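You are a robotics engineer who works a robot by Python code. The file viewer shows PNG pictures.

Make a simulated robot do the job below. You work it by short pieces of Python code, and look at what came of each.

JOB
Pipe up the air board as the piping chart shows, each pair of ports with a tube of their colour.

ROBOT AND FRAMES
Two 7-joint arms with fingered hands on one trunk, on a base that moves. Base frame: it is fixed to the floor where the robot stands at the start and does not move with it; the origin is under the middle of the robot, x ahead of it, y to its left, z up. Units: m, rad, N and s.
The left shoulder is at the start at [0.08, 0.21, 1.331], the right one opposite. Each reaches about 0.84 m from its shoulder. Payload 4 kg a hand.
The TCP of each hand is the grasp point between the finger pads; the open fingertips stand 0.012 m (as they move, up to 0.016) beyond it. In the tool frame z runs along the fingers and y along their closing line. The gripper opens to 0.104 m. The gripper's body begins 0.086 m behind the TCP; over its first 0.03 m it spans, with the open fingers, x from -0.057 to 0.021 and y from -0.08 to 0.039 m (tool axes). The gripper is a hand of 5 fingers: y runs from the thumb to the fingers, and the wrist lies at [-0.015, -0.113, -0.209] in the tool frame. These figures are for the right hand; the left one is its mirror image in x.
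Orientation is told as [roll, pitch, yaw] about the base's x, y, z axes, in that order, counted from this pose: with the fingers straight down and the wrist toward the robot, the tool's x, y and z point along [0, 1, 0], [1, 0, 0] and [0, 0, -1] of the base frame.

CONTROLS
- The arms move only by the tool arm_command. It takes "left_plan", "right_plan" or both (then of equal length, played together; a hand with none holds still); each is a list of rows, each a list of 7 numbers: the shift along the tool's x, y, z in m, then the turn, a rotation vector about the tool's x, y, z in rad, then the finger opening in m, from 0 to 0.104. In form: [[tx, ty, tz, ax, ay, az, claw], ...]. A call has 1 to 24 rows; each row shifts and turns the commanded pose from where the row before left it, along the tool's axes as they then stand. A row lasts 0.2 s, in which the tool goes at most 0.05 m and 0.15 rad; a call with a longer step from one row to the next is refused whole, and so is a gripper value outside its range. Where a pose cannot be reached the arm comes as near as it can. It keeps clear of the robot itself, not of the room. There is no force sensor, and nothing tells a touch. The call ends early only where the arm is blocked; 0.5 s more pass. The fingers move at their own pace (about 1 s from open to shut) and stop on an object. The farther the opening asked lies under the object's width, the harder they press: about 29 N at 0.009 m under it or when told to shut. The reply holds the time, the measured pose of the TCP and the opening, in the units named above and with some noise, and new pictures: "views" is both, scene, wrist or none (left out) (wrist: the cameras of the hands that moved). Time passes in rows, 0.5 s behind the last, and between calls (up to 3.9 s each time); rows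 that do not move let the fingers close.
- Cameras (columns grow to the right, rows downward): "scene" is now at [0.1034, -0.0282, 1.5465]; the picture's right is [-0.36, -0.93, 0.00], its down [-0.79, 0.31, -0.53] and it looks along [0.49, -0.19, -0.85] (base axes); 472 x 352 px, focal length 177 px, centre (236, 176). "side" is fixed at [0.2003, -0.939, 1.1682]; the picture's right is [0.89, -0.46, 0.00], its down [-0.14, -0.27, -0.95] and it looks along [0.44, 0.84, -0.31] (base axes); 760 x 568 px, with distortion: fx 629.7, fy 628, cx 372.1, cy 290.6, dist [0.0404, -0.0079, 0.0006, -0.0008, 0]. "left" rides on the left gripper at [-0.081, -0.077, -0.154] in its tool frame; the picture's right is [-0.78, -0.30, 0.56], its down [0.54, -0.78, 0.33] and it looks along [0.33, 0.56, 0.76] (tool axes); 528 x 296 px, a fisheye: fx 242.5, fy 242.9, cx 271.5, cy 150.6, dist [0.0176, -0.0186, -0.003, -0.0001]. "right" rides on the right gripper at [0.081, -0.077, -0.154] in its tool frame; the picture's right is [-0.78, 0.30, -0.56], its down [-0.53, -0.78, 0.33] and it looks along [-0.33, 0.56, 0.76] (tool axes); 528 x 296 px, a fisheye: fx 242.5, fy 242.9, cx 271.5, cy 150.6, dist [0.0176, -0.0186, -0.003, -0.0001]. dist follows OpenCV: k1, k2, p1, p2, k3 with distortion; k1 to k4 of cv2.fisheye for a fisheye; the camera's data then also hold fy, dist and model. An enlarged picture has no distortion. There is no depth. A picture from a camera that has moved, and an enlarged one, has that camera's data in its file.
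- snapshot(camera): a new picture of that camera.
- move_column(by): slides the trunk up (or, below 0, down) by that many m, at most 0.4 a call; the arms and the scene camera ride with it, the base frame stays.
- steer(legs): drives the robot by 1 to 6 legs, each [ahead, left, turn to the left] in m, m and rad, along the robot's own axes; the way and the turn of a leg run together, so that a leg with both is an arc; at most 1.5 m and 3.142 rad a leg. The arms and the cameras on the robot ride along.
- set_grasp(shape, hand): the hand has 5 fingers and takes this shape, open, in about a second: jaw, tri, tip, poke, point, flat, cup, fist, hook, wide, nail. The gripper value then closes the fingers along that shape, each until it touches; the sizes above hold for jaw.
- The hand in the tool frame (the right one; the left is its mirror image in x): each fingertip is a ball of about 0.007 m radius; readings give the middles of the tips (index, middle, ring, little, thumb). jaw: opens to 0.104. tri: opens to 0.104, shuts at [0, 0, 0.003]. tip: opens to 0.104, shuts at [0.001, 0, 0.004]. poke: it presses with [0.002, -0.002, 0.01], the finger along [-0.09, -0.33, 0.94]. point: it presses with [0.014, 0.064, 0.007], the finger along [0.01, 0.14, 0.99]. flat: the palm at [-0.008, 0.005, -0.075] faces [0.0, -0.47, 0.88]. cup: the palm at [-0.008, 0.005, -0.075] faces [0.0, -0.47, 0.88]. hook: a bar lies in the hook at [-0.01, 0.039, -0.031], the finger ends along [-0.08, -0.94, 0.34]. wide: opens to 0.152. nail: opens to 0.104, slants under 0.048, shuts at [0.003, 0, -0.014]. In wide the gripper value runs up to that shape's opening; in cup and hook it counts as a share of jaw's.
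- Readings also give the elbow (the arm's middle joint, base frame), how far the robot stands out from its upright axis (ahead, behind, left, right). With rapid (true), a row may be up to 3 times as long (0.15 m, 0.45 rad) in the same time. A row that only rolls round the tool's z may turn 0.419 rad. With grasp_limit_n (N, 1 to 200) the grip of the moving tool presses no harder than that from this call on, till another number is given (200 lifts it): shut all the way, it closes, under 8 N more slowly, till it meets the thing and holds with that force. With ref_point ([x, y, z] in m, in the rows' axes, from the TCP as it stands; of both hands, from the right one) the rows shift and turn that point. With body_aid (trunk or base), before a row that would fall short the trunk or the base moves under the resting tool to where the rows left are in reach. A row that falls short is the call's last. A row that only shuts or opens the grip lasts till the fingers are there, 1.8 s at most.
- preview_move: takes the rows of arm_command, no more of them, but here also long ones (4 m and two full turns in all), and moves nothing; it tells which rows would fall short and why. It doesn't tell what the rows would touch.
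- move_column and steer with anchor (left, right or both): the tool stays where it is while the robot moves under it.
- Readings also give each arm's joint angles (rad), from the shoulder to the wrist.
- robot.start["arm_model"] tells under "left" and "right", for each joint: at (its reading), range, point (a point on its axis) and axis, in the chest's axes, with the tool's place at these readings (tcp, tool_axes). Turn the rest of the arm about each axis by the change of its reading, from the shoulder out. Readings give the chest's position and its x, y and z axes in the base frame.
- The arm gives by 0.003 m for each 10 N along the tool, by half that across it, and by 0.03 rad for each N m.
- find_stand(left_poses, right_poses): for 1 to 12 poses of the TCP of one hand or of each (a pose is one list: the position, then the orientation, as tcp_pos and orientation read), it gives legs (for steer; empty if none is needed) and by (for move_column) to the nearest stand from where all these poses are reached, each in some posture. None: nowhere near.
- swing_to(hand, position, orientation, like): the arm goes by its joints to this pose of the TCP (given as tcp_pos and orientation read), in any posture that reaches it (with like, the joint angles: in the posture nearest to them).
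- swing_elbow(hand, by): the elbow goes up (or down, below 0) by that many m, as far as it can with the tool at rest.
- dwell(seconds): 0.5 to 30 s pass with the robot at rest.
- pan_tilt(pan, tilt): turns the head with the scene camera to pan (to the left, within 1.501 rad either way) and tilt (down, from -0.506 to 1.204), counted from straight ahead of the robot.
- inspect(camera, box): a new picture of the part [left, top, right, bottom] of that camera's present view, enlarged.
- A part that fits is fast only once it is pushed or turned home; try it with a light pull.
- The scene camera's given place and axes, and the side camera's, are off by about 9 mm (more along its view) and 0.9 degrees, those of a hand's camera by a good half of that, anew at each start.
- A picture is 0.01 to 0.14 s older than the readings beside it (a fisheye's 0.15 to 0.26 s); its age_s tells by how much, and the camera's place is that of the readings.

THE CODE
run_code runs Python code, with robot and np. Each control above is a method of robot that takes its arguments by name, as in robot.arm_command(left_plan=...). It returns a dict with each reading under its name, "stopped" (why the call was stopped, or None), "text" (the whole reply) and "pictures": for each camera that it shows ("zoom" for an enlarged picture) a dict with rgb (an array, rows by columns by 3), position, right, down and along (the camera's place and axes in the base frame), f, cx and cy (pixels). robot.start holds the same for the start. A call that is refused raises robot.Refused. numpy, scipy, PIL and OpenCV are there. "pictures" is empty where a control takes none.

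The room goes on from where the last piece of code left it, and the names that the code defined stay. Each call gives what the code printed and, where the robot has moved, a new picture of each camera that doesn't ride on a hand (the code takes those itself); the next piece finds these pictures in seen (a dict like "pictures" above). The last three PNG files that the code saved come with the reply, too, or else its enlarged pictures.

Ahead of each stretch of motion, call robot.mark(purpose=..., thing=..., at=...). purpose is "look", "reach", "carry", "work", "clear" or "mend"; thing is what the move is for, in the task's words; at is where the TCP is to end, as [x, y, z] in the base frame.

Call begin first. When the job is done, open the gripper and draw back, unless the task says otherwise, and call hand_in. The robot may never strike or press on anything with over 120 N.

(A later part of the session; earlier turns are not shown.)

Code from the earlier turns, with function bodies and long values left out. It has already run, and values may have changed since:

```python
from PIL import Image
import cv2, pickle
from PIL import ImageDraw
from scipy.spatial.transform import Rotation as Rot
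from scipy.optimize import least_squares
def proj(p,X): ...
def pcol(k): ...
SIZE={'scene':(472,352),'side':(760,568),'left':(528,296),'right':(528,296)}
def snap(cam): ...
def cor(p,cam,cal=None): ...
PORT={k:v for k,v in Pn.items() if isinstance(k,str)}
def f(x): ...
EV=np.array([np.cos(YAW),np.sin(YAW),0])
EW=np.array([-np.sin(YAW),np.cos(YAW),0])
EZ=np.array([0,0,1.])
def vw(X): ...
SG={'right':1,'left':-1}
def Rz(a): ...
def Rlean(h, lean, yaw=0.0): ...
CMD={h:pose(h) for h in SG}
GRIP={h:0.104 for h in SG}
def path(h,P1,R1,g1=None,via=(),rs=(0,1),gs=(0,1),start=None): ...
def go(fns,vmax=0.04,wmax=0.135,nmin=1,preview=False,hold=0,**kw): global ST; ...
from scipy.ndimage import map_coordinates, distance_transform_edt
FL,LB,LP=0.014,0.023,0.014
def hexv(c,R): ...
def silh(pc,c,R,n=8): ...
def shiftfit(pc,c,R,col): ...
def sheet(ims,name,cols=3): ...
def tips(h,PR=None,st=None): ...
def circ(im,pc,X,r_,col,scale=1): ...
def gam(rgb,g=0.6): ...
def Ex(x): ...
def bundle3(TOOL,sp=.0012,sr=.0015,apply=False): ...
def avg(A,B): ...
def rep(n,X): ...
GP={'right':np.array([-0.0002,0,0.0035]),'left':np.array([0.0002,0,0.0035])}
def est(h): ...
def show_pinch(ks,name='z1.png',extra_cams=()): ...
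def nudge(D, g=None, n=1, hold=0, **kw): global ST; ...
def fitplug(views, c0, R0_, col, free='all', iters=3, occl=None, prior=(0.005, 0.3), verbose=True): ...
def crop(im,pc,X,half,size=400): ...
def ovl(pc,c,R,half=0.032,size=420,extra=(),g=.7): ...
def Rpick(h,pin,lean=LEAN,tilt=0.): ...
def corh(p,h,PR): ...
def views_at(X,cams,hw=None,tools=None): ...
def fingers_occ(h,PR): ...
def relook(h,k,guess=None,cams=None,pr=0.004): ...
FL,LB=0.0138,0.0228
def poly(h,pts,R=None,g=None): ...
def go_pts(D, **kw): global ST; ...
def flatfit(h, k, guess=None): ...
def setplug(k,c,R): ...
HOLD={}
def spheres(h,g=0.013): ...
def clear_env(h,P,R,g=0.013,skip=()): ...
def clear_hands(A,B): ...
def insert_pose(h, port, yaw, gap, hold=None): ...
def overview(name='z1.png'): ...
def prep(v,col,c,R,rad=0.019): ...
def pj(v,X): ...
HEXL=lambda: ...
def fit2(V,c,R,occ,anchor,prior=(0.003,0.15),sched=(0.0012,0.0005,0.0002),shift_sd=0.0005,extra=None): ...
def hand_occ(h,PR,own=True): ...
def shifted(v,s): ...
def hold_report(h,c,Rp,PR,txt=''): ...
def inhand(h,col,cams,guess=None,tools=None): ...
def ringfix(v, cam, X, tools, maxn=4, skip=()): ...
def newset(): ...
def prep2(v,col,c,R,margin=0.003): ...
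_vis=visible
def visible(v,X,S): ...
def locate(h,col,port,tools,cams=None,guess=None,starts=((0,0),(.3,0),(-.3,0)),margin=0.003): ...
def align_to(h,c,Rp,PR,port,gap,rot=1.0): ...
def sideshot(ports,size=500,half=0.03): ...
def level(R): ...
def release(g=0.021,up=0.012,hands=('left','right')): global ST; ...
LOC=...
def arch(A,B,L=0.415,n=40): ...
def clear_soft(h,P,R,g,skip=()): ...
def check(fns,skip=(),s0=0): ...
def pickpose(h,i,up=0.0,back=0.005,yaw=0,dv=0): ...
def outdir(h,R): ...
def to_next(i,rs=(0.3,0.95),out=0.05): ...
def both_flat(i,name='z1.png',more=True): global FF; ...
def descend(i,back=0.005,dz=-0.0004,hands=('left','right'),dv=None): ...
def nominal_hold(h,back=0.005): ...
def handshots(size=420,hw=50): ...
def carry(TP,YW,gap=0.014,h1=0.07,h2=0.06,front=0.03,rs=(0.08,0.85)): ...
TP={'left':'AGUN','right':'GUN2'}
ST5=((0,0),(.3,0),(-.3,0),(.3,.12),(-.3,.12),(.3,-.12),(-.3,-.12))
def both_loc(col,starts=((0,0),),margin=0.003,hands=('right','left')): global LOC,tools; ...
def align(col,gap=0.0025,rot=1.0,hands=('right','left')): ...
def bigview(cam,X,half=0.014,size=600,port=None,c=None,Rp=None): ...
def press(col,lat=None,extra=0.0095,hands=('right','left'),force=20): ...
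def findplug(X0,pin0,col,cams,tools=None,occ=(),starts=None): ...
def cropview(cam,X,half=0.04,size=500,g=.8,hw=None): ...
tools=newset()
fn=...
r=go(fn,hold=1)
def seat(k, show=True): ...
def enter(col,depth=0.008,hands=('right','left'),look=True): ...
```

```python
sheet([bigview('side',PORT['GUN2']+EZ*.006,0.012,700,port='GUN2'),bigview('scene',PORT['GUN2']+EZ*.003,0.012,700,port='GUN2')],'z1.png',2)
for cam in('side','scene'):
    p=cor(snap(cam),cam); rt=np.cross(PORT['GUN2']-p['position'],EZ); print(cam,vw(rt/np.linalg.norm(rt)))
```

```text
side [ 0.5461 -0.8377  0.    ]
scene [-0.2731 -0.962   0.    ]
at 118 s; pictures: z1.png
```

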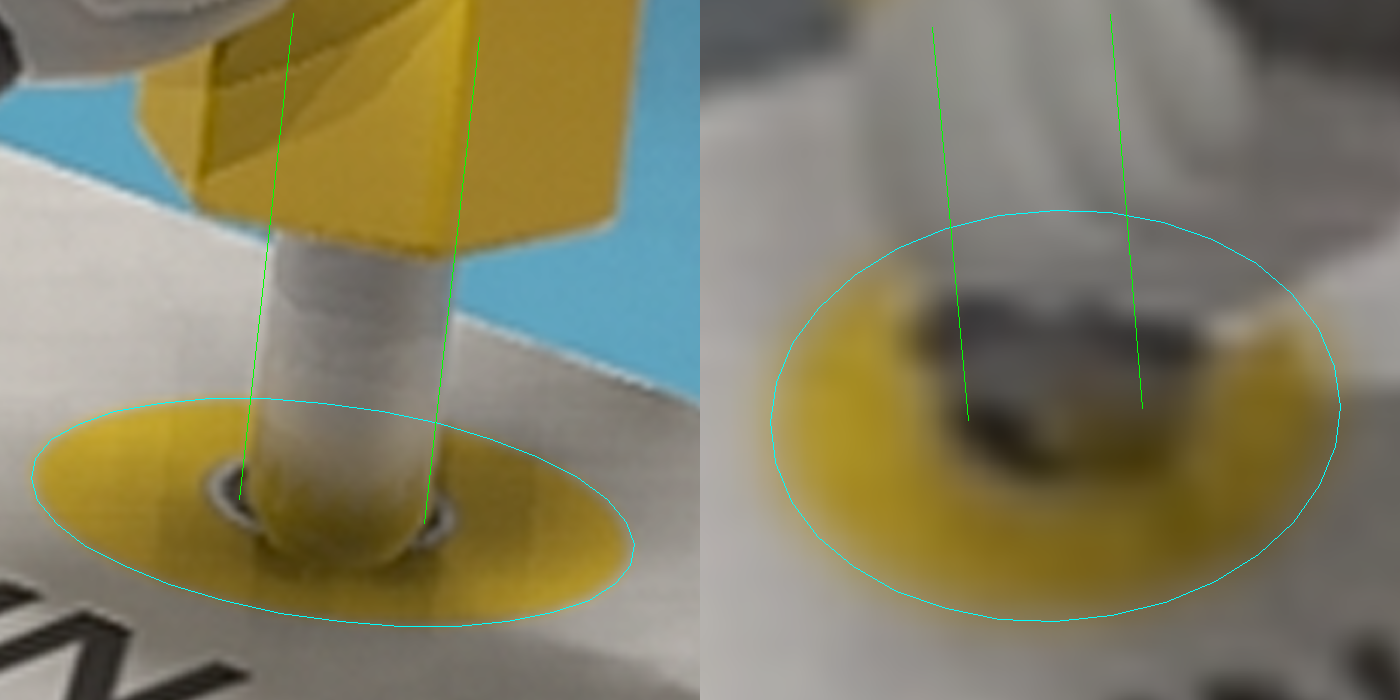

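```python
def refit_tip(h,col,tipoff,sd=0.0003,cams=None):
    port=TP[h]; c0,Rp=LOC[h][0],LOC[h][1]; tipw=PORT[port]+tipoff; V=[]
    for cam in cams or [h,'side','scene']:
        v=views_at(c0+Rp[:,2]*0.008,[cam],tools=tools)[0]
        if cam!='side':
            res=ringfix(None,cam,PORT[port],tools,3); print(cam,[(k,np.round(e*1000,1).tolist()) for k,e in res])
            if res: e=np.median([e for _,e in res],0); mm=((c0-v['position'])@v['along'])/v['f']; v['cx']+=e[0]/mm; v['cy']+=e[1]/mm
        prep2(v,col,c0,Rp,0.003); V.append(v)
    rear=c0-Rp[:,2]*LB/2; a=tipw-rear; a/=np.linalg.norm(a); R1=Ex(np.cross(Rp[:,2],a))@Rp; c1=tipw-a*(LB/2+LP)
    c,R,sh,cost,q=fit2(V,c1,R1,hand_occ(h,tools[h]),(c1,R1),prior=(0.002,0.1),shift_sd=np.array([.001 if v['cam'] in SG else .0004 for v in V]),extra=lambda c,R,s:(c+R[:,2]*(LB/2+LP)-tipw)/sd*3)
    hold_report(h,c,R,tools[h],'q %.2f'%q); off=c+R[:,2]*(LB/2+LP)-PORT[port]; print(vw(off)*1000,np.round(sh*1000,1).tolist())
    LOC[h]=(c,R,LOC[h][2],off); return [ovl(shifted(v,s),c,R,0.03,500) for v,s in zip(V,sh)]
sheet(refit_tip('right','y',EV*-0.0026+EW*-0.002),'z1.png',3)
```

```text
right [('POT1', [0.8, -0.0]), ('CPOT', [1.2, 0.1]), ('CIN', [1.2, -0.3])]
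scene [('POT2', [0.1, 0.0]), ('POT3', [-0.0, 0.0]), ('POT1', [-0.0, 0.1])]
right q 0.89 centre [-1.7  0.5  3.2] tip [-19.7  -0.1  21.1] pivot 44.9 skew -1.2 roll -3 | world axis [-0.042 -0.035 -0.998]
[-2.5827 -1.9833 -0.0974] [[-0.5, 0.1], [0.1, 0.5], [-0.3, -0.1]]
at 118 s; pictures: z1.png
```

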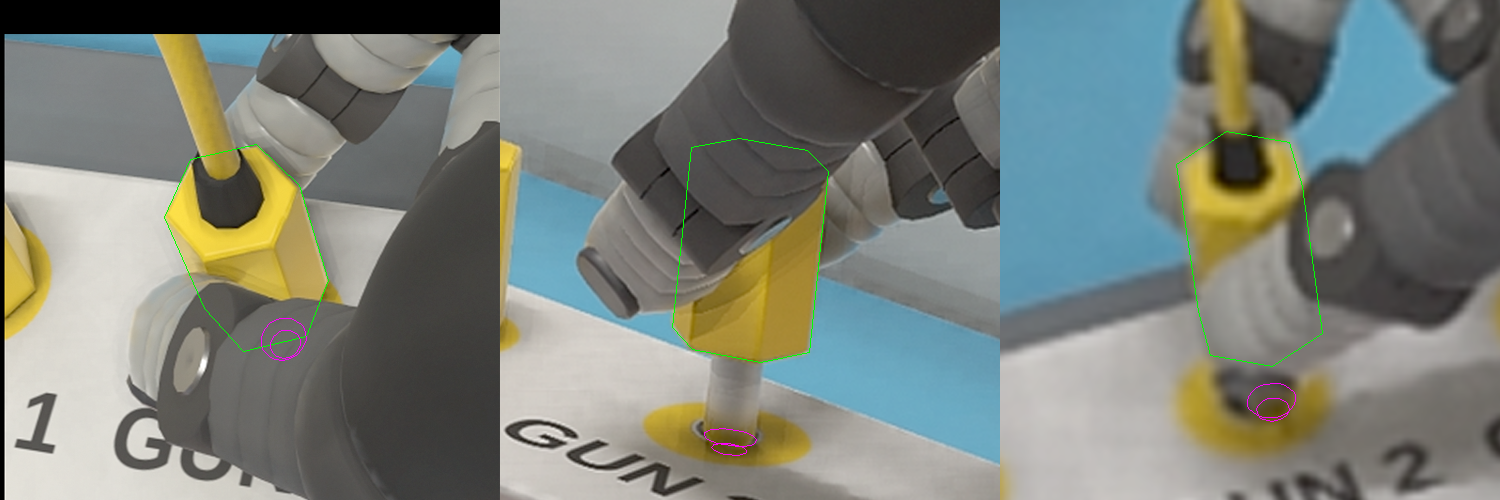

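```python
def model_edges(v,c,R,occ,n=7):
    H=HEXL(); o=R.T@(v['position']-c); an=(np.arange(6)+.5)*np.pi/3; fn_=np.c_[np.cos(an),np.sin(an),0*an]
    fv=(fn_@o>FL/2); rear=o[2]<-LB/2; front=o[2]>LB/2; E=[]
    for k in range(6):
        a,b=fv[k-1],fv[k]
        if a or b: E.append((H[k],H[k+6],1.0 if a!=b else .5,2*n))
        if fv[k] or rear: E.append((H[k],H[(k+1)%6],1.0 if fv[k]!=rear else .6,n))
        if fv[k] or front: E.append((H[k+6],H[(k+1)%6+6],1.0,n))
    L=[];T=[];W=[]
    for A,B,w,m in E:
        t=((np.arange(m)+1)/(m+1))[:,None]; L.append(A*(1-t)+B*t); T.append(np.tile(B-A,(m,1))); W+=[w]*m
    L=np.concatenate(L);T=np.concatenate(T); W=np.array(W)
    S=[(c+R@[0,0,z],r_) for z,r_ in((-LB/2-.002,.0045),(-LB/2-.006,.004),(-LB/2-.011,.003),(-LB/2-.016,.003),(-LB/2-.021,.003))]
    keep=_vis(v,c+L@R.T,S+list(occ)); L,T,W=L[keep],T[keep],W[keep]
    u=np.array([o[0],o[1],0]); u/=np.linalg.norm(u); s=np.cross([0,0,1],u); Pn=[];Tn=[]
    for sg in(-1,1):
        for z in np.linspace(.001,LP-.003,8): Pn.append(s*sg*.003+[0,0,LB/2+z]); Tn.append([0,0,1.])
    for a in np.linspace(-1,1,7): Pn.append(.002*(np.cos(a)*u+np.sin(a)*s)+[0,0,LB/2+LP-.0002]); Tn.append(-np.sin(a)*u+np.cos(a)*s)
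    Pn=np.array(Pn);Tn=np.array(Tn); hull=cv2.convexHull(pj(v,c+H@R.T).astype(np.float32))
    keep=_vis(v,c+Pn@R.T,list(occ))&np.array([cv2.pointPolygonTest(hull,tuple(map(float,q)),True)*v['mm']<-.0005 for q in pj(v,c+Pn@R.T)])
    return np.r_[L,Pn[keep]],np.r_[T,Tn[keep]],np.r_[W,np.full(keep.sum(),.8)]
def edge_prof(v,c,R,L,T,sh,ds):
    X=c+L@R.T; uv=pj(v,X); t=pj(v,X+(T/np.linalg.norm(T,axis=1)[:,None])@R.T*1e-4)-uv; t/=np.linalg.norm(t,axis=1)[:,None]; N=np.c_[t[:,1],-t[:,0]]
    Q=uv[:,None]+sh/v['mm']+N[:,None]*(ds/v['mm'])[None,:,None]; co=[Q[...,1].ravel(),Q[...,0].ravel()]; G=0
    for ch in range(3): G=G+(map_coordinates(v['gx'][...,ch],co,order=1).reshape(Q.shape[:2])*N[:,:1]+map_coordinates(v['gy'][...,ch],co,order=1).reshape(Q.shape[:2])*N[:,1:])**2
    return uv,N,np.sqrt(G)*max(0.8,0.0002/v['mm'])
def fit3(V,c,R,occ,sd,sh=None,wins=(.0012,.0007,.0004,.0004)):
    nv=len(V); sh=np.zeros((nv,2)) if sh is None else sh.copy(); c0,R0_=c.copy(),R.copy()
    for w in wins:
        M=[]
        for j,v in enumerate(V):
            L,T,W=model_edges(v,c,R,occ); ww=max(w,1.2*v['mm']); ds=np.linspace(-ww,ww,21); uv,N,G=edge_prof(v,c,R,L,T,sh[j],ds)
            k=np.argmax(G*np.exp(-.5*(ds/ww)**2*.6),1); ar=np.arange(len(k)); ok=(k>0)&(k<20); g=G[ar,k]; ok&=(g>=G[ar,np.clip(k-1,0,20)]*.97)&(g>=G[ar,np.clip(k+1,0,20)]*.97)
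            M.append((L[ok],N[ok],((uv+sh[j]/v['mm'])*N).sum(1)[ok]+ds[k][ok]/v['mm'],(W*np.minimum(g/0.25,1))[ok]/max(w*.5,.6*v['mm'],.0002)))
        def f(x):
            cc=c+x[:3]; RR=R@Ex(x[3:6]); s=sh+x[6:].reshape(-1,2); r=[(((pj(v,cc+L@RR.T)+s[j]/v['mm'])*N).sum(1)-d)*v['mm']*W for j,(v,(L,N,d,W)) in enumerate(zip(V,M))]
            r=np.concatenate(r); r=np.sign(r)*np.sqrt(np.log1p(r*r))
            return np.r_[r,(s/sd[:,None]).ravel()*2,(cc-c0)/.002,Rot.from_matrix(R0_.T@RR).as_rotvec()/.1]
        s=least_squares(f,np.zeros(6+2*nv),x_scale=np.r_[[1e-3]*3,[.05]*3,[1e-3]*2*nv],max_nfev=10); c=c+s.x[:3]; R=R@Ex(s.x[3:6]); sh=sh+s.x[6:].reshape(-1,2)
    sc=0;n=0
    for j,v in enumerate(V):
        L,T,W=model_edges(v,c,R,occ); G=edge_prof(v,c,R,L,T,sh[j],np.array([-.0001,0,.0001]))[2].max(1); sc+=(W*np.minimum(G/0.4,1)).sum(); n+=W.sum()
    return c,R,sh,sc/n-((sh/sd[:,None])**2).sum()*1.0/n
def getviews(h,col,c0,Rp,cams=None):
    V=[];sd=[];port=TP[h]
    for cam in cams or [h,'left' if h=='right' else 'right','side','scene']:
        b=cor(snap(cam),cam); u,w=proj(b,c0)
        if not(8<u<SIZE[cam][0]-8 and 8<w<SIZE[cam][1]-8) or (c0-b['position'])@b['along']<0.05: continue
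        v=views_at(c0+Rp[:,2]*0.008,[cam],tools=tools)[0]; mm=((c0-v['position'])@v['along'])/v['f']; s=0.00015
        if cam!='side':
            res=ringfix(None,cam,PORT[port],tools,3); s=(0.0005 if cam in SG else 0.0002) if res else (0.0008 if cam in SG else 0.0004)
            if res: e=np.median([e for _,e in res],0); v['cx']+=e[0]/mm; v['cy']+=e[1]/mm
        prep2(v,col,c0,Rp,0.004); V.append(v); sd.append(s*2)
    return V,np.array(sd)
h='right'; c0,Rp=LOC[h][:2]; V,sd=getviews(h,'y',c0,Rp); occ=hand_occ(h,tools[h]); rear=c0-Rp[:,2]*LB/2
for dv,dw in((0,0),(2.6,2),(1.3,1),(-1.3,-1),(4,3)):
    a=c0+Rp[:,2]*(LB/2+LP)+(EV*dv+EW*dw)*.001-rear; a/=np.linalg.norm(a); R1=Ex(np.cross(Rp[:,2],a))@Rp
    c,R,sh,sc=fit3(V,rear+a*LB/2,R1,occ,sd); print(dv,dw,'->',np.round(vw(c+R[:,2]*(LB/2+LP)-PORT['GUN2'])*1000,1),np.round(vw(R[:,2]),3),'%.3f'%sc,np.round(sh*1000,1).tolist())
def eovl(v,c,R,s,occ,half=0.026,size=500,port=None):
    X0=c+R[:,2]*0.006; r_,u,w=crop(None,v,X0,half); k=size/(2*r_); M=np.array([[k,0,size/2-k*u],[0,k,size/2-k*w]])
    im=Image.fromarray(cv2.warpAffine(gam(v['rgb'],.8),M,(size,size),flags=cv2.INTER_CUBIC)); d=ImageDraw.Draw(im); L,T,W=model_edges(v,c,R,occ); tr=lambda q:q*k+M[:,2]
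    for q in tr(pj(v,c+L@R.T)+s/v['mm']): d.ellipse([q[0]-1,q[1]-1,q[0]+1,q[1]+1],fill='lime' )
    an=np.linspace(0,2*np.pi,25); d.line([tuple(q) for q in tr(pj(v,c+np.c_[.002*np.cos(an),.002*np.sin(an),0*an+LB/2+LP]@R.T)+s/v['mm'])],fill='magenta')
    if port: d.line([tuple(q) for q in tr(pj(v,PORT[port]+0.0098*np.c_[np.cos(an),np.sin(an),0*an]))],fill='cyan')
    return im
sheet([eovl(v,c,R,s,occ,port='GUN2') for v,s in zip(V,sh)],'z1.png',3)
```

```text
0 0 -> [-2.  -1.5 -0.7] [-0.028 -0.021 -0.999] 0.968 [[-0.6, 0.2], [-0.0, 0.1], [0.1, -0.2]]
2.6 2 -> [-1.5 -1.1 -0.8] [-0.015 -0.009 -1.   ] 0.967 [[-0.6, 0.2], [0.0, 0.0], [0.0, -0.1]]
1.3 1 -> [-1.6 -1.2 -0.7] [-0.02  -0.012 -1.   ] 0.966 [[-0.6, 0.2], [0.0, 0.0], [0.1, -0.1]]
-1.3 -1 -> [-2.7 -2.  -0.6] [-0.05  -0.037 -0.998] 0.984 [[-0.6, 0.2], [-0.0, 0.1], [0.0, -0.2]]
4 3 -> [-0.  -0.1 -0.9] [ 0.028  0.02  -0.999] 0.957 [[-0.6, 0.2], [0.0, 0.0], [0.0, -0.1]]
at 118 s; pictures: z1.png
```

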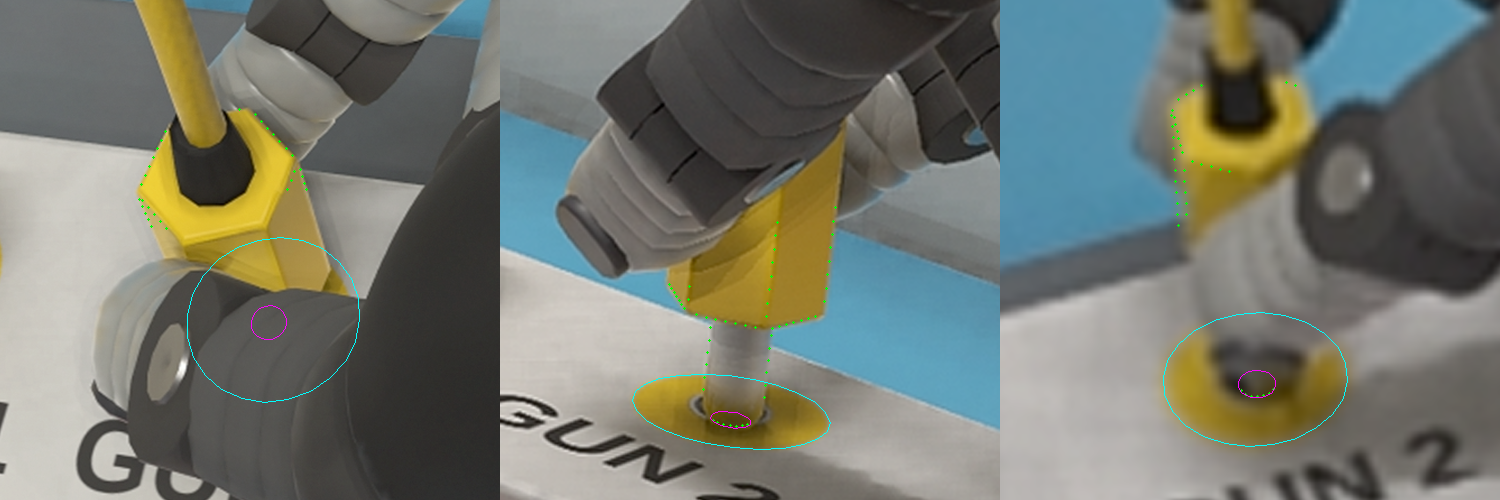

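```python
def hand_occ(h,PR,own=True):
    T=tips(h,PR); R=PR[1]
    return [(T[0],.0078),(T[4],.0085),(T[4]+R@[0,-.002,-.01],.0085),(T[4]+R@[0,-.005,-.02],.0105),(T[4]+R@[0,-.008,-.033],.009),(T[0]+R@[0,.004,-.008],.0078),(T[0]+R@[0,.008,-.016],.009)]
def score3(V,c,R,sh,sd,occ):
    sc=0;n=0
    for j,v in enumerate(V):
        L,T,W=model_edges(v,c,R,occ); ww=max(.0006,2*v['mm']); ds=np.linspace(-ww,ww,21); G=edge_prof(v,c,R,L,T,sh[j],ds)[2]; m=G.max(1)
        sc+=(W*np.minimum(m/0.4,1)*(G[:,9:12].max(1)/np.maximum(m,1e-6))**2).sum(); n+=W.sum()
    return (sc-((sh/sd[:,None])**2).sum()*1.5)/n
occ=hand_occ(h,tools[h])
for dv,dw in((4,3),(2.6,2),(1.3,1),(-1.3,-1),(0,0)):
    a=c0+Rp[:,2]*(LB/2+LP)+(EV*dv+EW*dw)*.001-rear; a/=np.linalg.norm(a); R1=Ex(np.cross(Rp[:,2],a))@Rp
    c,R,sh,cost,q=fit2(V,rear+a*LB/2,R1,occ,(rear+a*LB/2,R1),shift_sd=sd,prior=(0.002,0.1)); print(dv,dw,'mask ->',np.round(vw(c+R[:,2]*(LB/2+LP)-PORT['GUN2'])*1000,1),'%.3f'%cost,end=' ')
    c,R,sh,sc=fit3(V,c,R,occ,sd,sh,wins=(.0012,.0007,.0005,.0004,.0004)); print('edges ->',np.round(vw(c+R[:,2]*(LB/2+LP)-PORT['GUN2'])*1000,1),np.round(vw(R[:,2]),3),'%.3f'%score3(V,c,R,sh,sd,occ),np.round(sh*1000,1).tolist())
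sheet([eovl(v,c,R,s,occ,port='GUN2') for v,s in zip(V,sh)],'z1.png',3)
```

```text
4 3 mask -> [ 0.   0.  -1.1] 0.274 edges -> [-1.8 -1.3 -0.7] [-0.024 -0.018 -1.   ] 0.889 [[-0.6, 0.2], [-0.0, 0.1], [0.1, -0.1]]
2.6 2 mask -> [-0.  -0.  -1.1] 0.275 edges -> [-1.8 -1.4 -0.7] [-0.026 -0.019 -0.999] 0.891 [[-0.6, 0.2], [-0.0, 0.1], [0.1, -0.1]]
1.3 1 mask -> [-0.3 -0.2 -1. ] 0.280 edges -> [-1.8 -1.4 -0.7] [-0.027 -0.019 -0.999] 0.891 [[-0.6, 0.2], [-0.0, 0.1], [0.1, -0.1]]
-1.3 -1 mask -> [-0.8 -0.5 -1. ] 0.283 edges -> [-1.9 -1.4 -0.7] [-0.029 -0.021 -0.999] 0.892 [[-0.6, 0.2], [-0.0, 0.1], [0.1, -0.2]]
0 0 mask -> [-0.3 -0.2 -1. ] 0.264 edges -> [-1.8 -1.4 -0.7] [-0.026 -0.019 -0.999] 0.891 [[-0.6, 0.2], [-0.0, 0.1], [0.1, -0.1]]
at 118 s; pictures: z1.png
```

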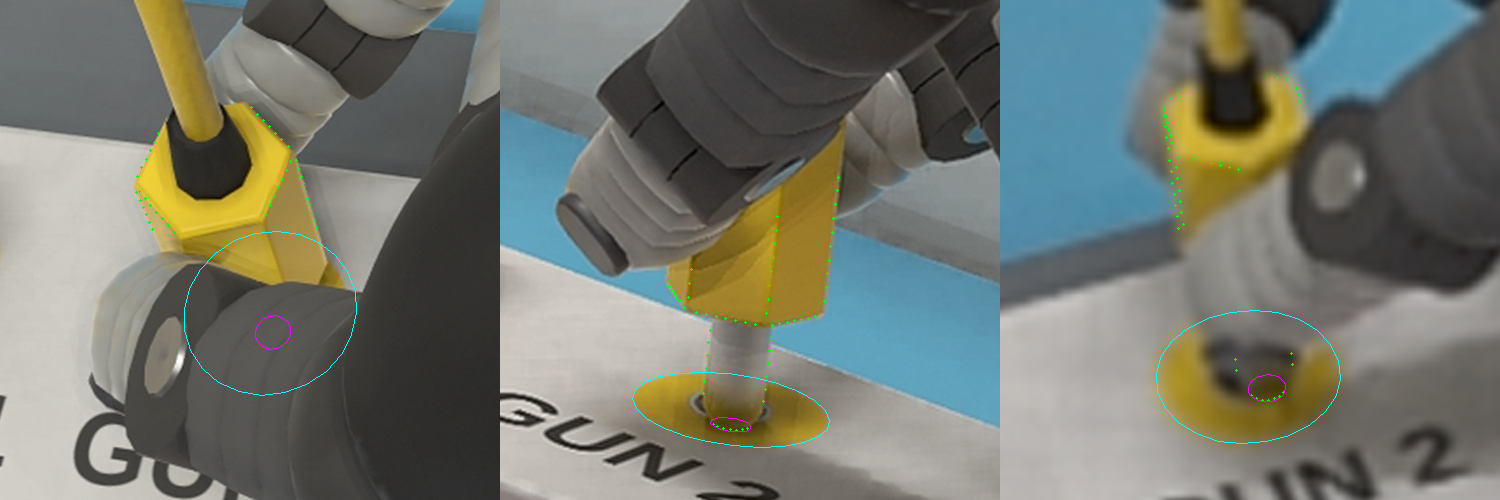

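```python
_me=model_edges
def model_edges(v,c,R,occ,n=7):
    L,T,W=_me(v,c,R,[occ[0],occ[1]] if v.get('own') else occ,n)
    uv=pj(v,c+L@R.T); H,Wd=v['D'].shape; ins=(uv[:,0]>3)&(uv[:,0]<Wd-4)&(uv[:,1]>3)&(uv[:,1]<H-4)
    D=map_coordinates(v['D'],uv[:,::-1].T,order=1,mode='nearest')*v['mm']; pin=L[:,2]>LB/2+1e-5
    keep=ins&np.where(pin,(not v.get('own'))&v.get('pinok',True),D<0.0012); return L[keep],T[keep],W[keep]
def locate2(h,col,starts=((0,0),),guess=None,cams=None,nopin=False):
    PR=tools[h]; P,R=PR; g=guess or HOLD.get(h) or nominal_hold(h); c0,Rp=P+R@g[0],R@g[1]; port=TP[h]
    V,sd=getviews(h,col,c0,Rp,cams); occ=hand_occ(h,PR)
    for v in V:
        v['own']=v['cam']==h; pm=np.zeros(v['D'].shape,np.uint8); cv2.fillConvexPoly(pm,cv2.convexHull(pj(v,hexv(c0,Rp)).astype(np.int32)),1); v['frac']=((v['D']<0)&(pm>0)).sum()/max(pm.sum(),1)
        if nopin: v['pinok']=False
    U=[j for j,v in enumerate(V) if v['frac']>0.12 or v['own']]; VU=[V[j] for j in U]; best=None
    for roll,pv in starts:
        c,Rq,sh,cost,q=fit2(VU,c0,Ex(R[:,1]*pv)@Rp@Ex([0,0,roll]),occ,(c0,Rp),shift_sd=sd[U],prior=(0.002,0.1))
        c,Rq,sh,_=fit3(VU,c,Rq,occ,sd[U],sh,wins=(.0012,.0007,.0005,.0004,.0004)); sc=score3(VU,c,Rq,sh,sd[U],occ)-0.15*cost
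        if best is None or sc>best[3]: best=(c,Rq,sh,sc)
    c,Rp,sh,sc=best; hold_report(h,c,Rp,PR,'score %.2f'%sc); off=c+Rp[:,2]*(LB/2+LP)-PORT[port]
    print('  ',port,'tip offset mm',np.round(vw(off)*1000,1),[v['cam'] for v in VU],np.round(sh*1000,1).tolist())
    S={j:s for j,s in zip(U,sh)}; ims=[]
    for j,v in enumerate(V):
        im=eovl(v,c,Rp,S.get(j,np.zeros(2)),occ,size=460,port=port)
        if not v['own']:
            r_,u,w=crop(None,v,c+Rp[:,2]*0.006,0.026); k=460/(2*r_); rt=np.cross(PORT[port]-v['position'],EZ); rt/=np.linalg.norm(rt)
            for e in(-.003,.003): ImageDraw.Draw(im).line([tuple((q-[u,w])*k+230) for q in pj(v,np.array([PORT[port]+rt*e,PORT[port]+rt*e+EZ*0.012]))],fill='red')
        ims.append(im)
    while len(ims)<4: ims.append(Image.new('RGB',(460,460)))
    return c,Rp,ims,off
def both_loc(col,starts=((0,0),),margin=None,hands=('right','left'),**kw):
    global tools,LOC
    tools=newset(); LOC=dict(LOC); LOC.update({h:locate2(h,col,starts,**kw) for h in hands}); sheet(sum([LOC[h][2] for h in hands],[]),'z1.png',4)
both_loc('y',hands=('right',))
off=LOC['right'][3]; lag=tools['right'][0][2]-CMD['right'][0][2]; print(lag)
P=CMD['right'][0]; up=lag+0.001+0.0025; tgt=P+EZ*up-off*[1,1,0]*1.0
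robot.mark(purpose='mend',thing='yellow plug into GUN 2',at=[float(x) for x in PORT['GUN2']+EZ*0.033])
r=go_pts({'right':[P+EZ*up*.6,P+EZ*up,tgt,tgt]}); both_loc('y',hands=('right',),starts=((0,0),(0,.05),(0,-.05)))
```

```text
right score 0.83 centre [-2.   0.9  3.8] tip [-19.7   0.6  22. ] pivot 44.2 skew -0.7 roll -5 | world axis [-0.032 -0.025 -0.999]
   GUN2 tip offset mm [-1.9 -1.5 -0.8] ['right', 'side', 'scene'] [[-0.6, 0.2], [-0.0, 0.1], [0.1, -0.2]]
0.004245554176364297
right at [ 0.8234 -0.4603  0.8344] err mm [-0.6  0.4  1.9] rot [ 0.    -0.001  0.001] open 0.0089 
right score 0.80 centre [-4.  -0.2  3.2] tip [-22.    1.1  21.1] pivot 45.3 skew 2.9 roll -3 | world axis [ 0.028 -0.053 -0.998]
   GUN2 tip offset mm [ 0.4 -1.1  3.8] ['right', 'side', 'scene'] [[0.1, 1.3], [0.1, -0.0], [-0.1, -0.0]]
at 119 s; pictures: scene, side, z1.png
```

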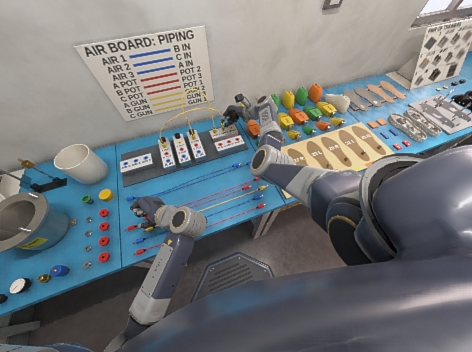

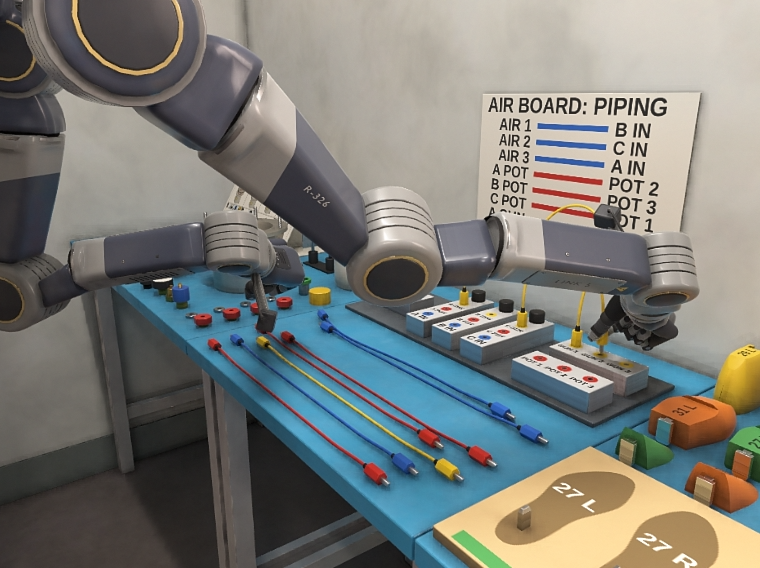

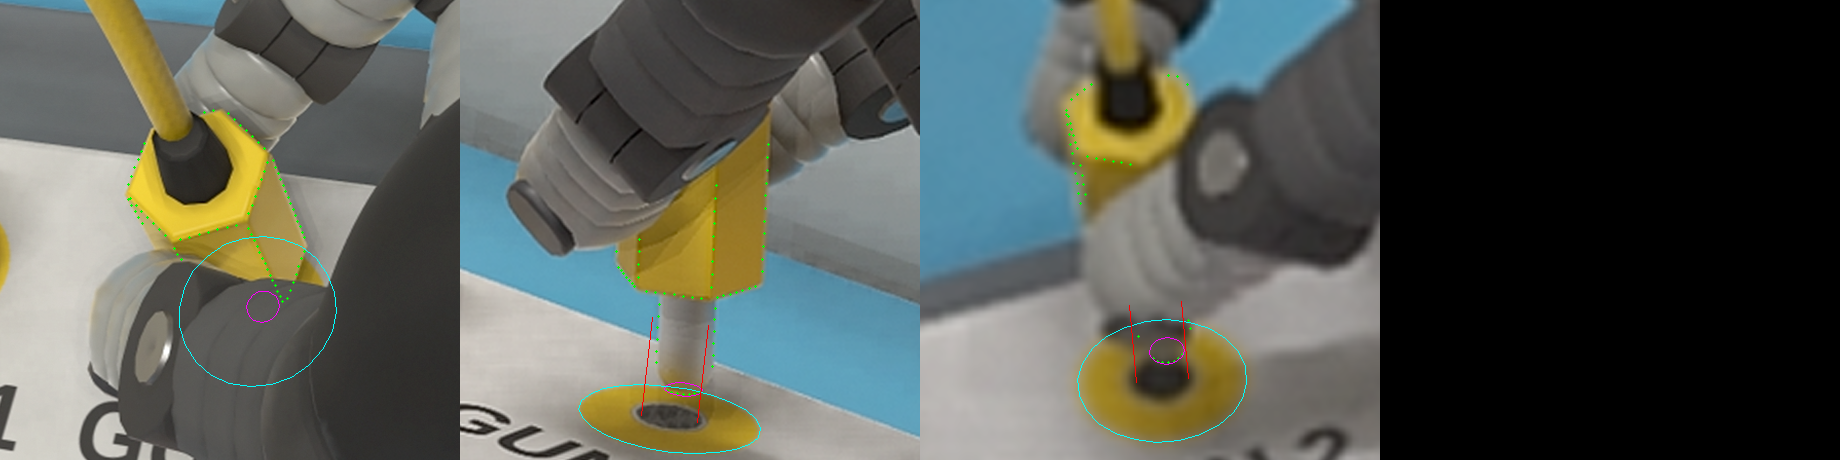

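```python
align('y',gap=0.002,rot=0.8,hands=('right',))
```

```text
hands apart 0.383 s=0.00 {'right': '0.0210 GUN s=1.00 / 0.0302 arch0 s=0.00', 'left': "0.0959 table s=0.00 / 0.0755 (6, 'L') s=0.00"}
right 3 rows; at [ 0.8236 -0.4606  0.8325] err mm [-1.  -0.5 -0.2] rot [-0.     0.002  0.   ] open 0.0085 q [0.112, 0.977, 0.686, 0.443, 0.4, -1.047, -0.412]
right score 0.85 centre [-3.7  1.8  3. ] tip [-21.9   2.2  20.7] pivot 45.7 skew 0.8 roll -1 | world axis [-0.032 -0.013 -0.999]
   GUN2 tip offset mm [ 0.6 -0.5  2.2] ['right', 'side', 'scene'] [[0.1, -0.3], [-0.1, 0.0], [0.1, -0.1]]
at 120 s; pictures: scene, side, z1.png
```

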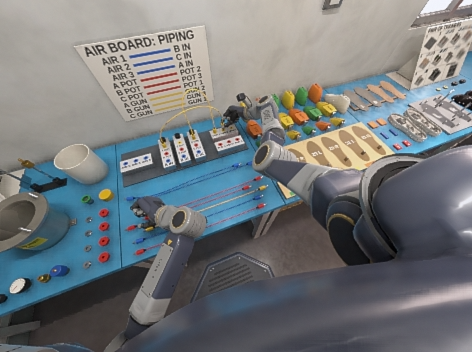

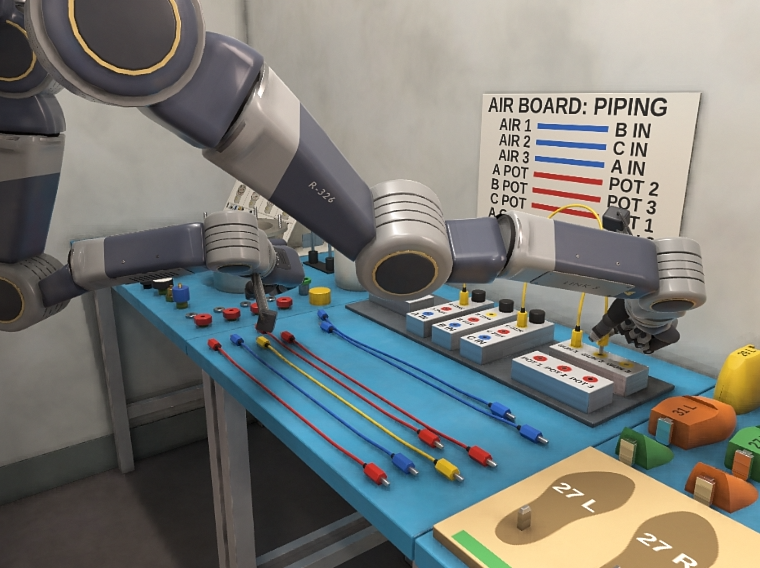

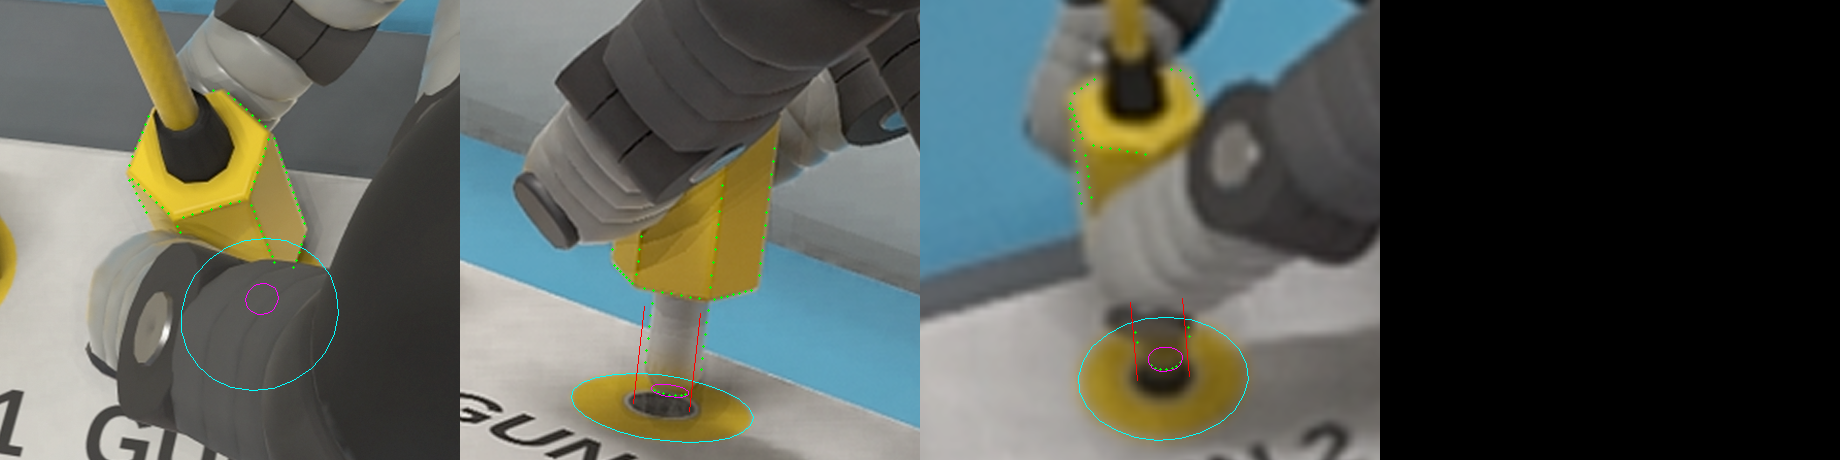

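```python
robot.mark(purpose='work',thing='yellow plug into GUN 2',at=[float(x) for x in PORT['GUN2']+EZ*0.018])
enter('y',hands=('right',))
```

```text
right at [ 0.824  -0.4596  0.8224] err mm [ 0.4  0.2 -0. ] rot [-0.002  0.002 -0.003] open 0.0085 
[[-0.0004, 0.0179, 0.0041], [-0.0005, -0.0184, 0.0034]] [[0.001, 0.0122, 0.0039], [0.0011, -0.0115, 0.0031]]
right score 0.77 centre [-4.4  0.5 -2.1] tip [-20.    1.5  18. ] pivot 37.8 skew 2.3 roll 1 | world axis [ 0.006  0.121 -0.993]
   GUN2 tip offset mm [-0.3 -0.1 -4.2] ['right', 'side', 'scene'] [[-0.5, 0.0], [0.0, 0.0], [0.0, -0.1]]
at 122 s; pictures: scene, side, z1.png
```

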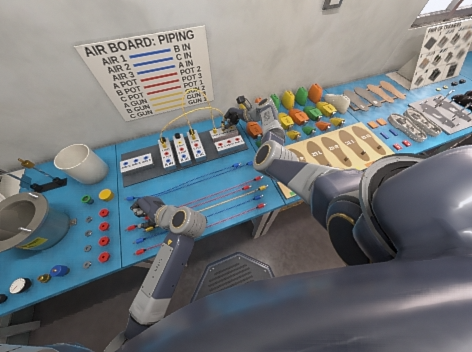

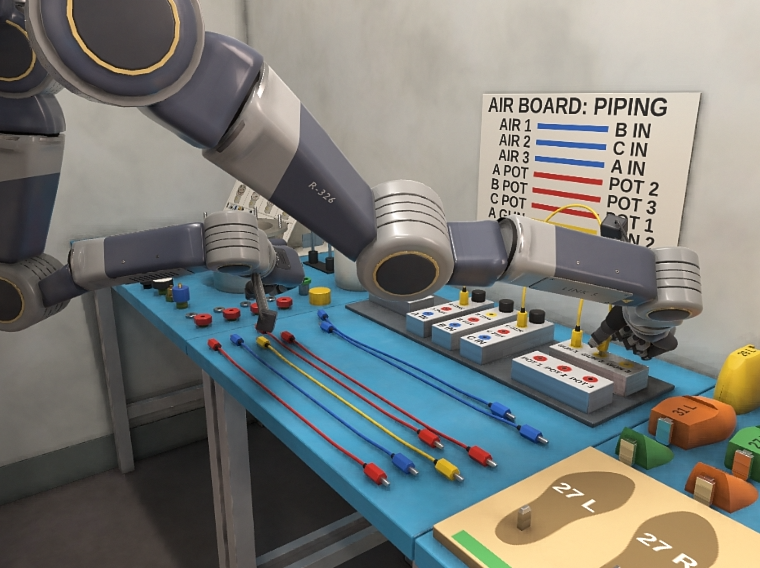

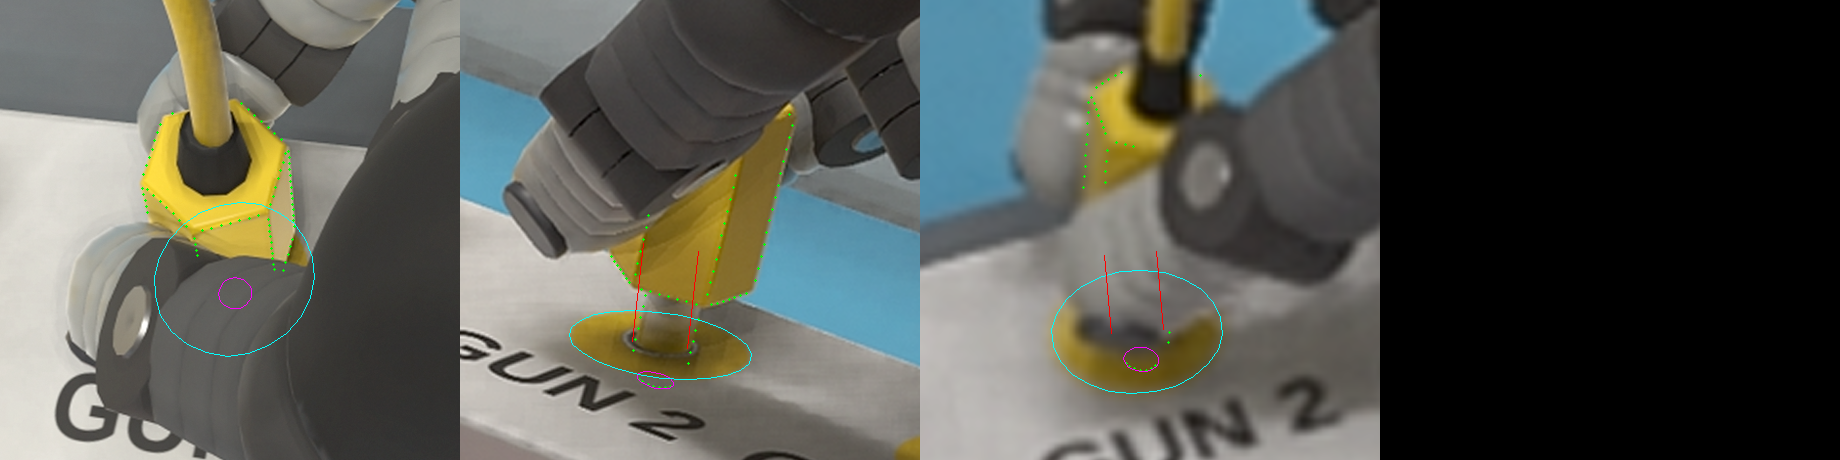

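```python
robot.mark(purpose='mend',thing='yellow plug into GUN 2',at=[float(x) for x in PORT['GUN2']+EZ*0.028])
c,Rp=LOC['right'][:2]; CMD['right']=tools['right']; Rc=CMD['right'][1]
r=robot.arm_command(right_plan=[[*map(float,Rc.T@(EW*0.0013-EZ*0.0005)),0,0,0,0.],[*map(float,Rc.T@(EW*0.0012-EZ*0.0005)),0,0,0,0.],[0,0,0,0,0,0,0.020]]); ST=r; GRIP['right']=0.020
tools=newset(); Rup=Ex(np.cross(Rp[:,2],-EZ))@Rp; P,R=tools['right']
HOLD['right']=(R.T@(PORT['GUN2']+EZ*(LB/2+LP-0.0045)-P),R.T@Rup); print(r['right_fingertips'][0::4])
both_loc('y',hands=('right',),starts=((0,0),(0,.1),(0,-.1)))
```

```text
[[-0.0005, 0.0172, 0.0043], [0.0001, -0.0175, 0.003]]
right score 0.78 centre [-5.   1.3 -4.8] tip [-21.4   3.   14.5] pivot 40.3 skew 3.8 roll 2 | world axis [ 0.025  0.075 -0.997]
   GUN2 tip offset mm [-0.1 -0.  -4.2] ['right', 'side', 'scene'] [[0.1, -0.3], [-0.0, 0.1], [-0.0, -0.1]]
at 124 s; pictures: scene, side, z1.png
```

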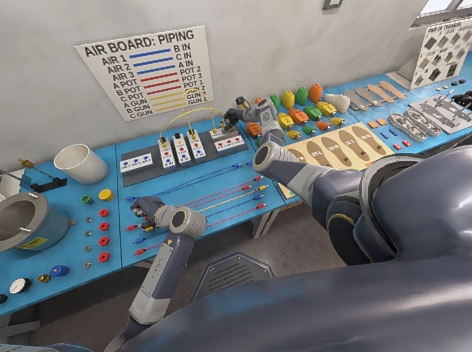

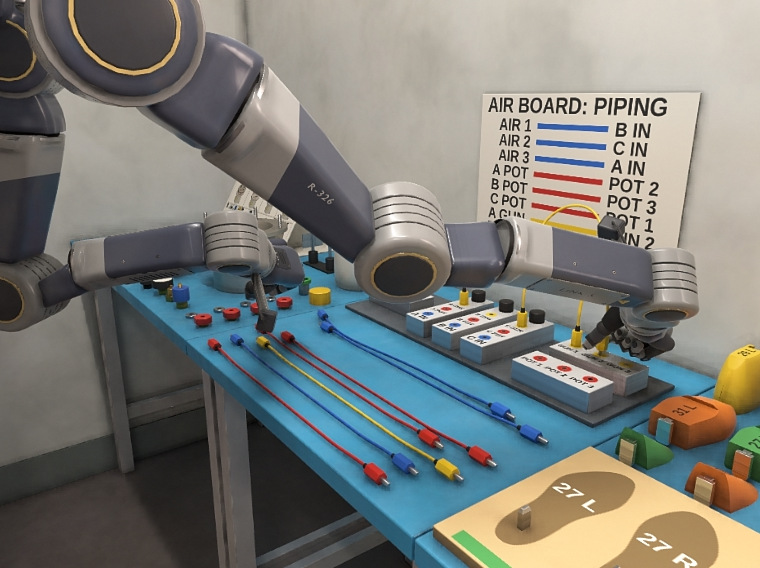

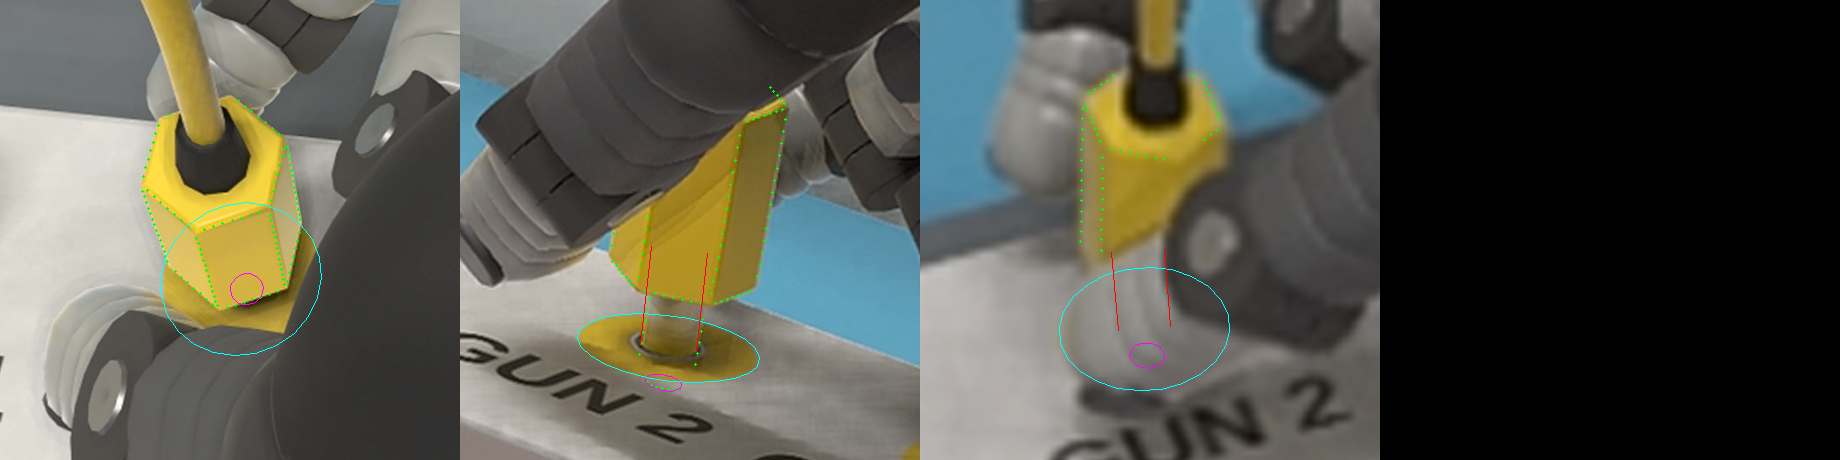

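```python
def flats_pose(h,want,hgt=0.016,lean=np.radians(35)):
    c,Rp=LOC[h][:2]; best=None
    for k in range(6):
        n=Rp@[np.cos(np.pi/6+k*np.pi/3),np.sin(np.pi/6+k*np.pi/3),0]; yaw=-SG[h]*np.arctan2(n@EW,n@EV)
        if best is None or abs(yaw-want)<abs(best-want): best=yaw
    R=Rlean(h,lean,best); G=c+Rp[:,2]*(LB/2-hgt); return G-R@GP[h],R,best,G
P,R,yw,G=flats_pose('right',np.radians(20)); print(np.degrees(yw),vw(G-PORT['GUN2']))
CMD['right']=tools['right']; fn={'right':path('right',P,R,0.020,via=[P+(CMD['right'][0]-P)*0.1],rs=(0.2,1))}; check(fn)
r=go(fn,hold=1); tools=newset(); T=tips('right',tools['right']); Rw=tools['right'][1]; F=np.array([outdir('right',Rw),Rw[:,1],EZ])
Pn,Rn=tools['right']; HOLD['right']=(Rn.T@(LOC['right'][0]-Pn),Rn.T@LOC['right'][1]); both_loc('y',hands=('right',))
c,Rp=LOC['right'][:2]; G=c+Rp[:,2]*(LB/2-0.016); print('index',F@(T[0]-G)*1000,'thumb',F@(T[4]-G)*1000)
```

```text
32.65129931222932 [-0.0008 -0.0023  0.0257]
hands apart 0.296 s=1.00 {'right': '0.0096 GUN s=0.00 / 0.0287 arch0 s=1.00', 'left': "0.0959 table s=0.00 / 0.0755 (6, 'L') s=0.00"}
right 6 rows; at [ 0.8214 -0.4682  0.8283] err mm [-1.  -3.6 -0.6] rot [ 0.001  0.    -0.004] open 0.0211 q [-0.239, 0.71, 0.686, 0.988, -0.007, -0.805, 0.291]
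right score 0.78 centre [ 0.2 -0.8  8.5] tip [-12.7  -1.1  30.4] pivot 30.4 skew -0.7 roll -28 | world axis [ 0.034  0.074 -0.997]
   GUN2 tip offset mm [-0.4 -0.1 -4. ] ['right', 'side', 'scene'] [[-0.2, -0.4], [-0.0, 0.1], [-0.0, -0.0]]
index [ 2.6116 17.9955 -1.4991] thumb [  2.8819 -16.7045  -0.1012]
at 126 s; pictures: scene, side, z1.png
```

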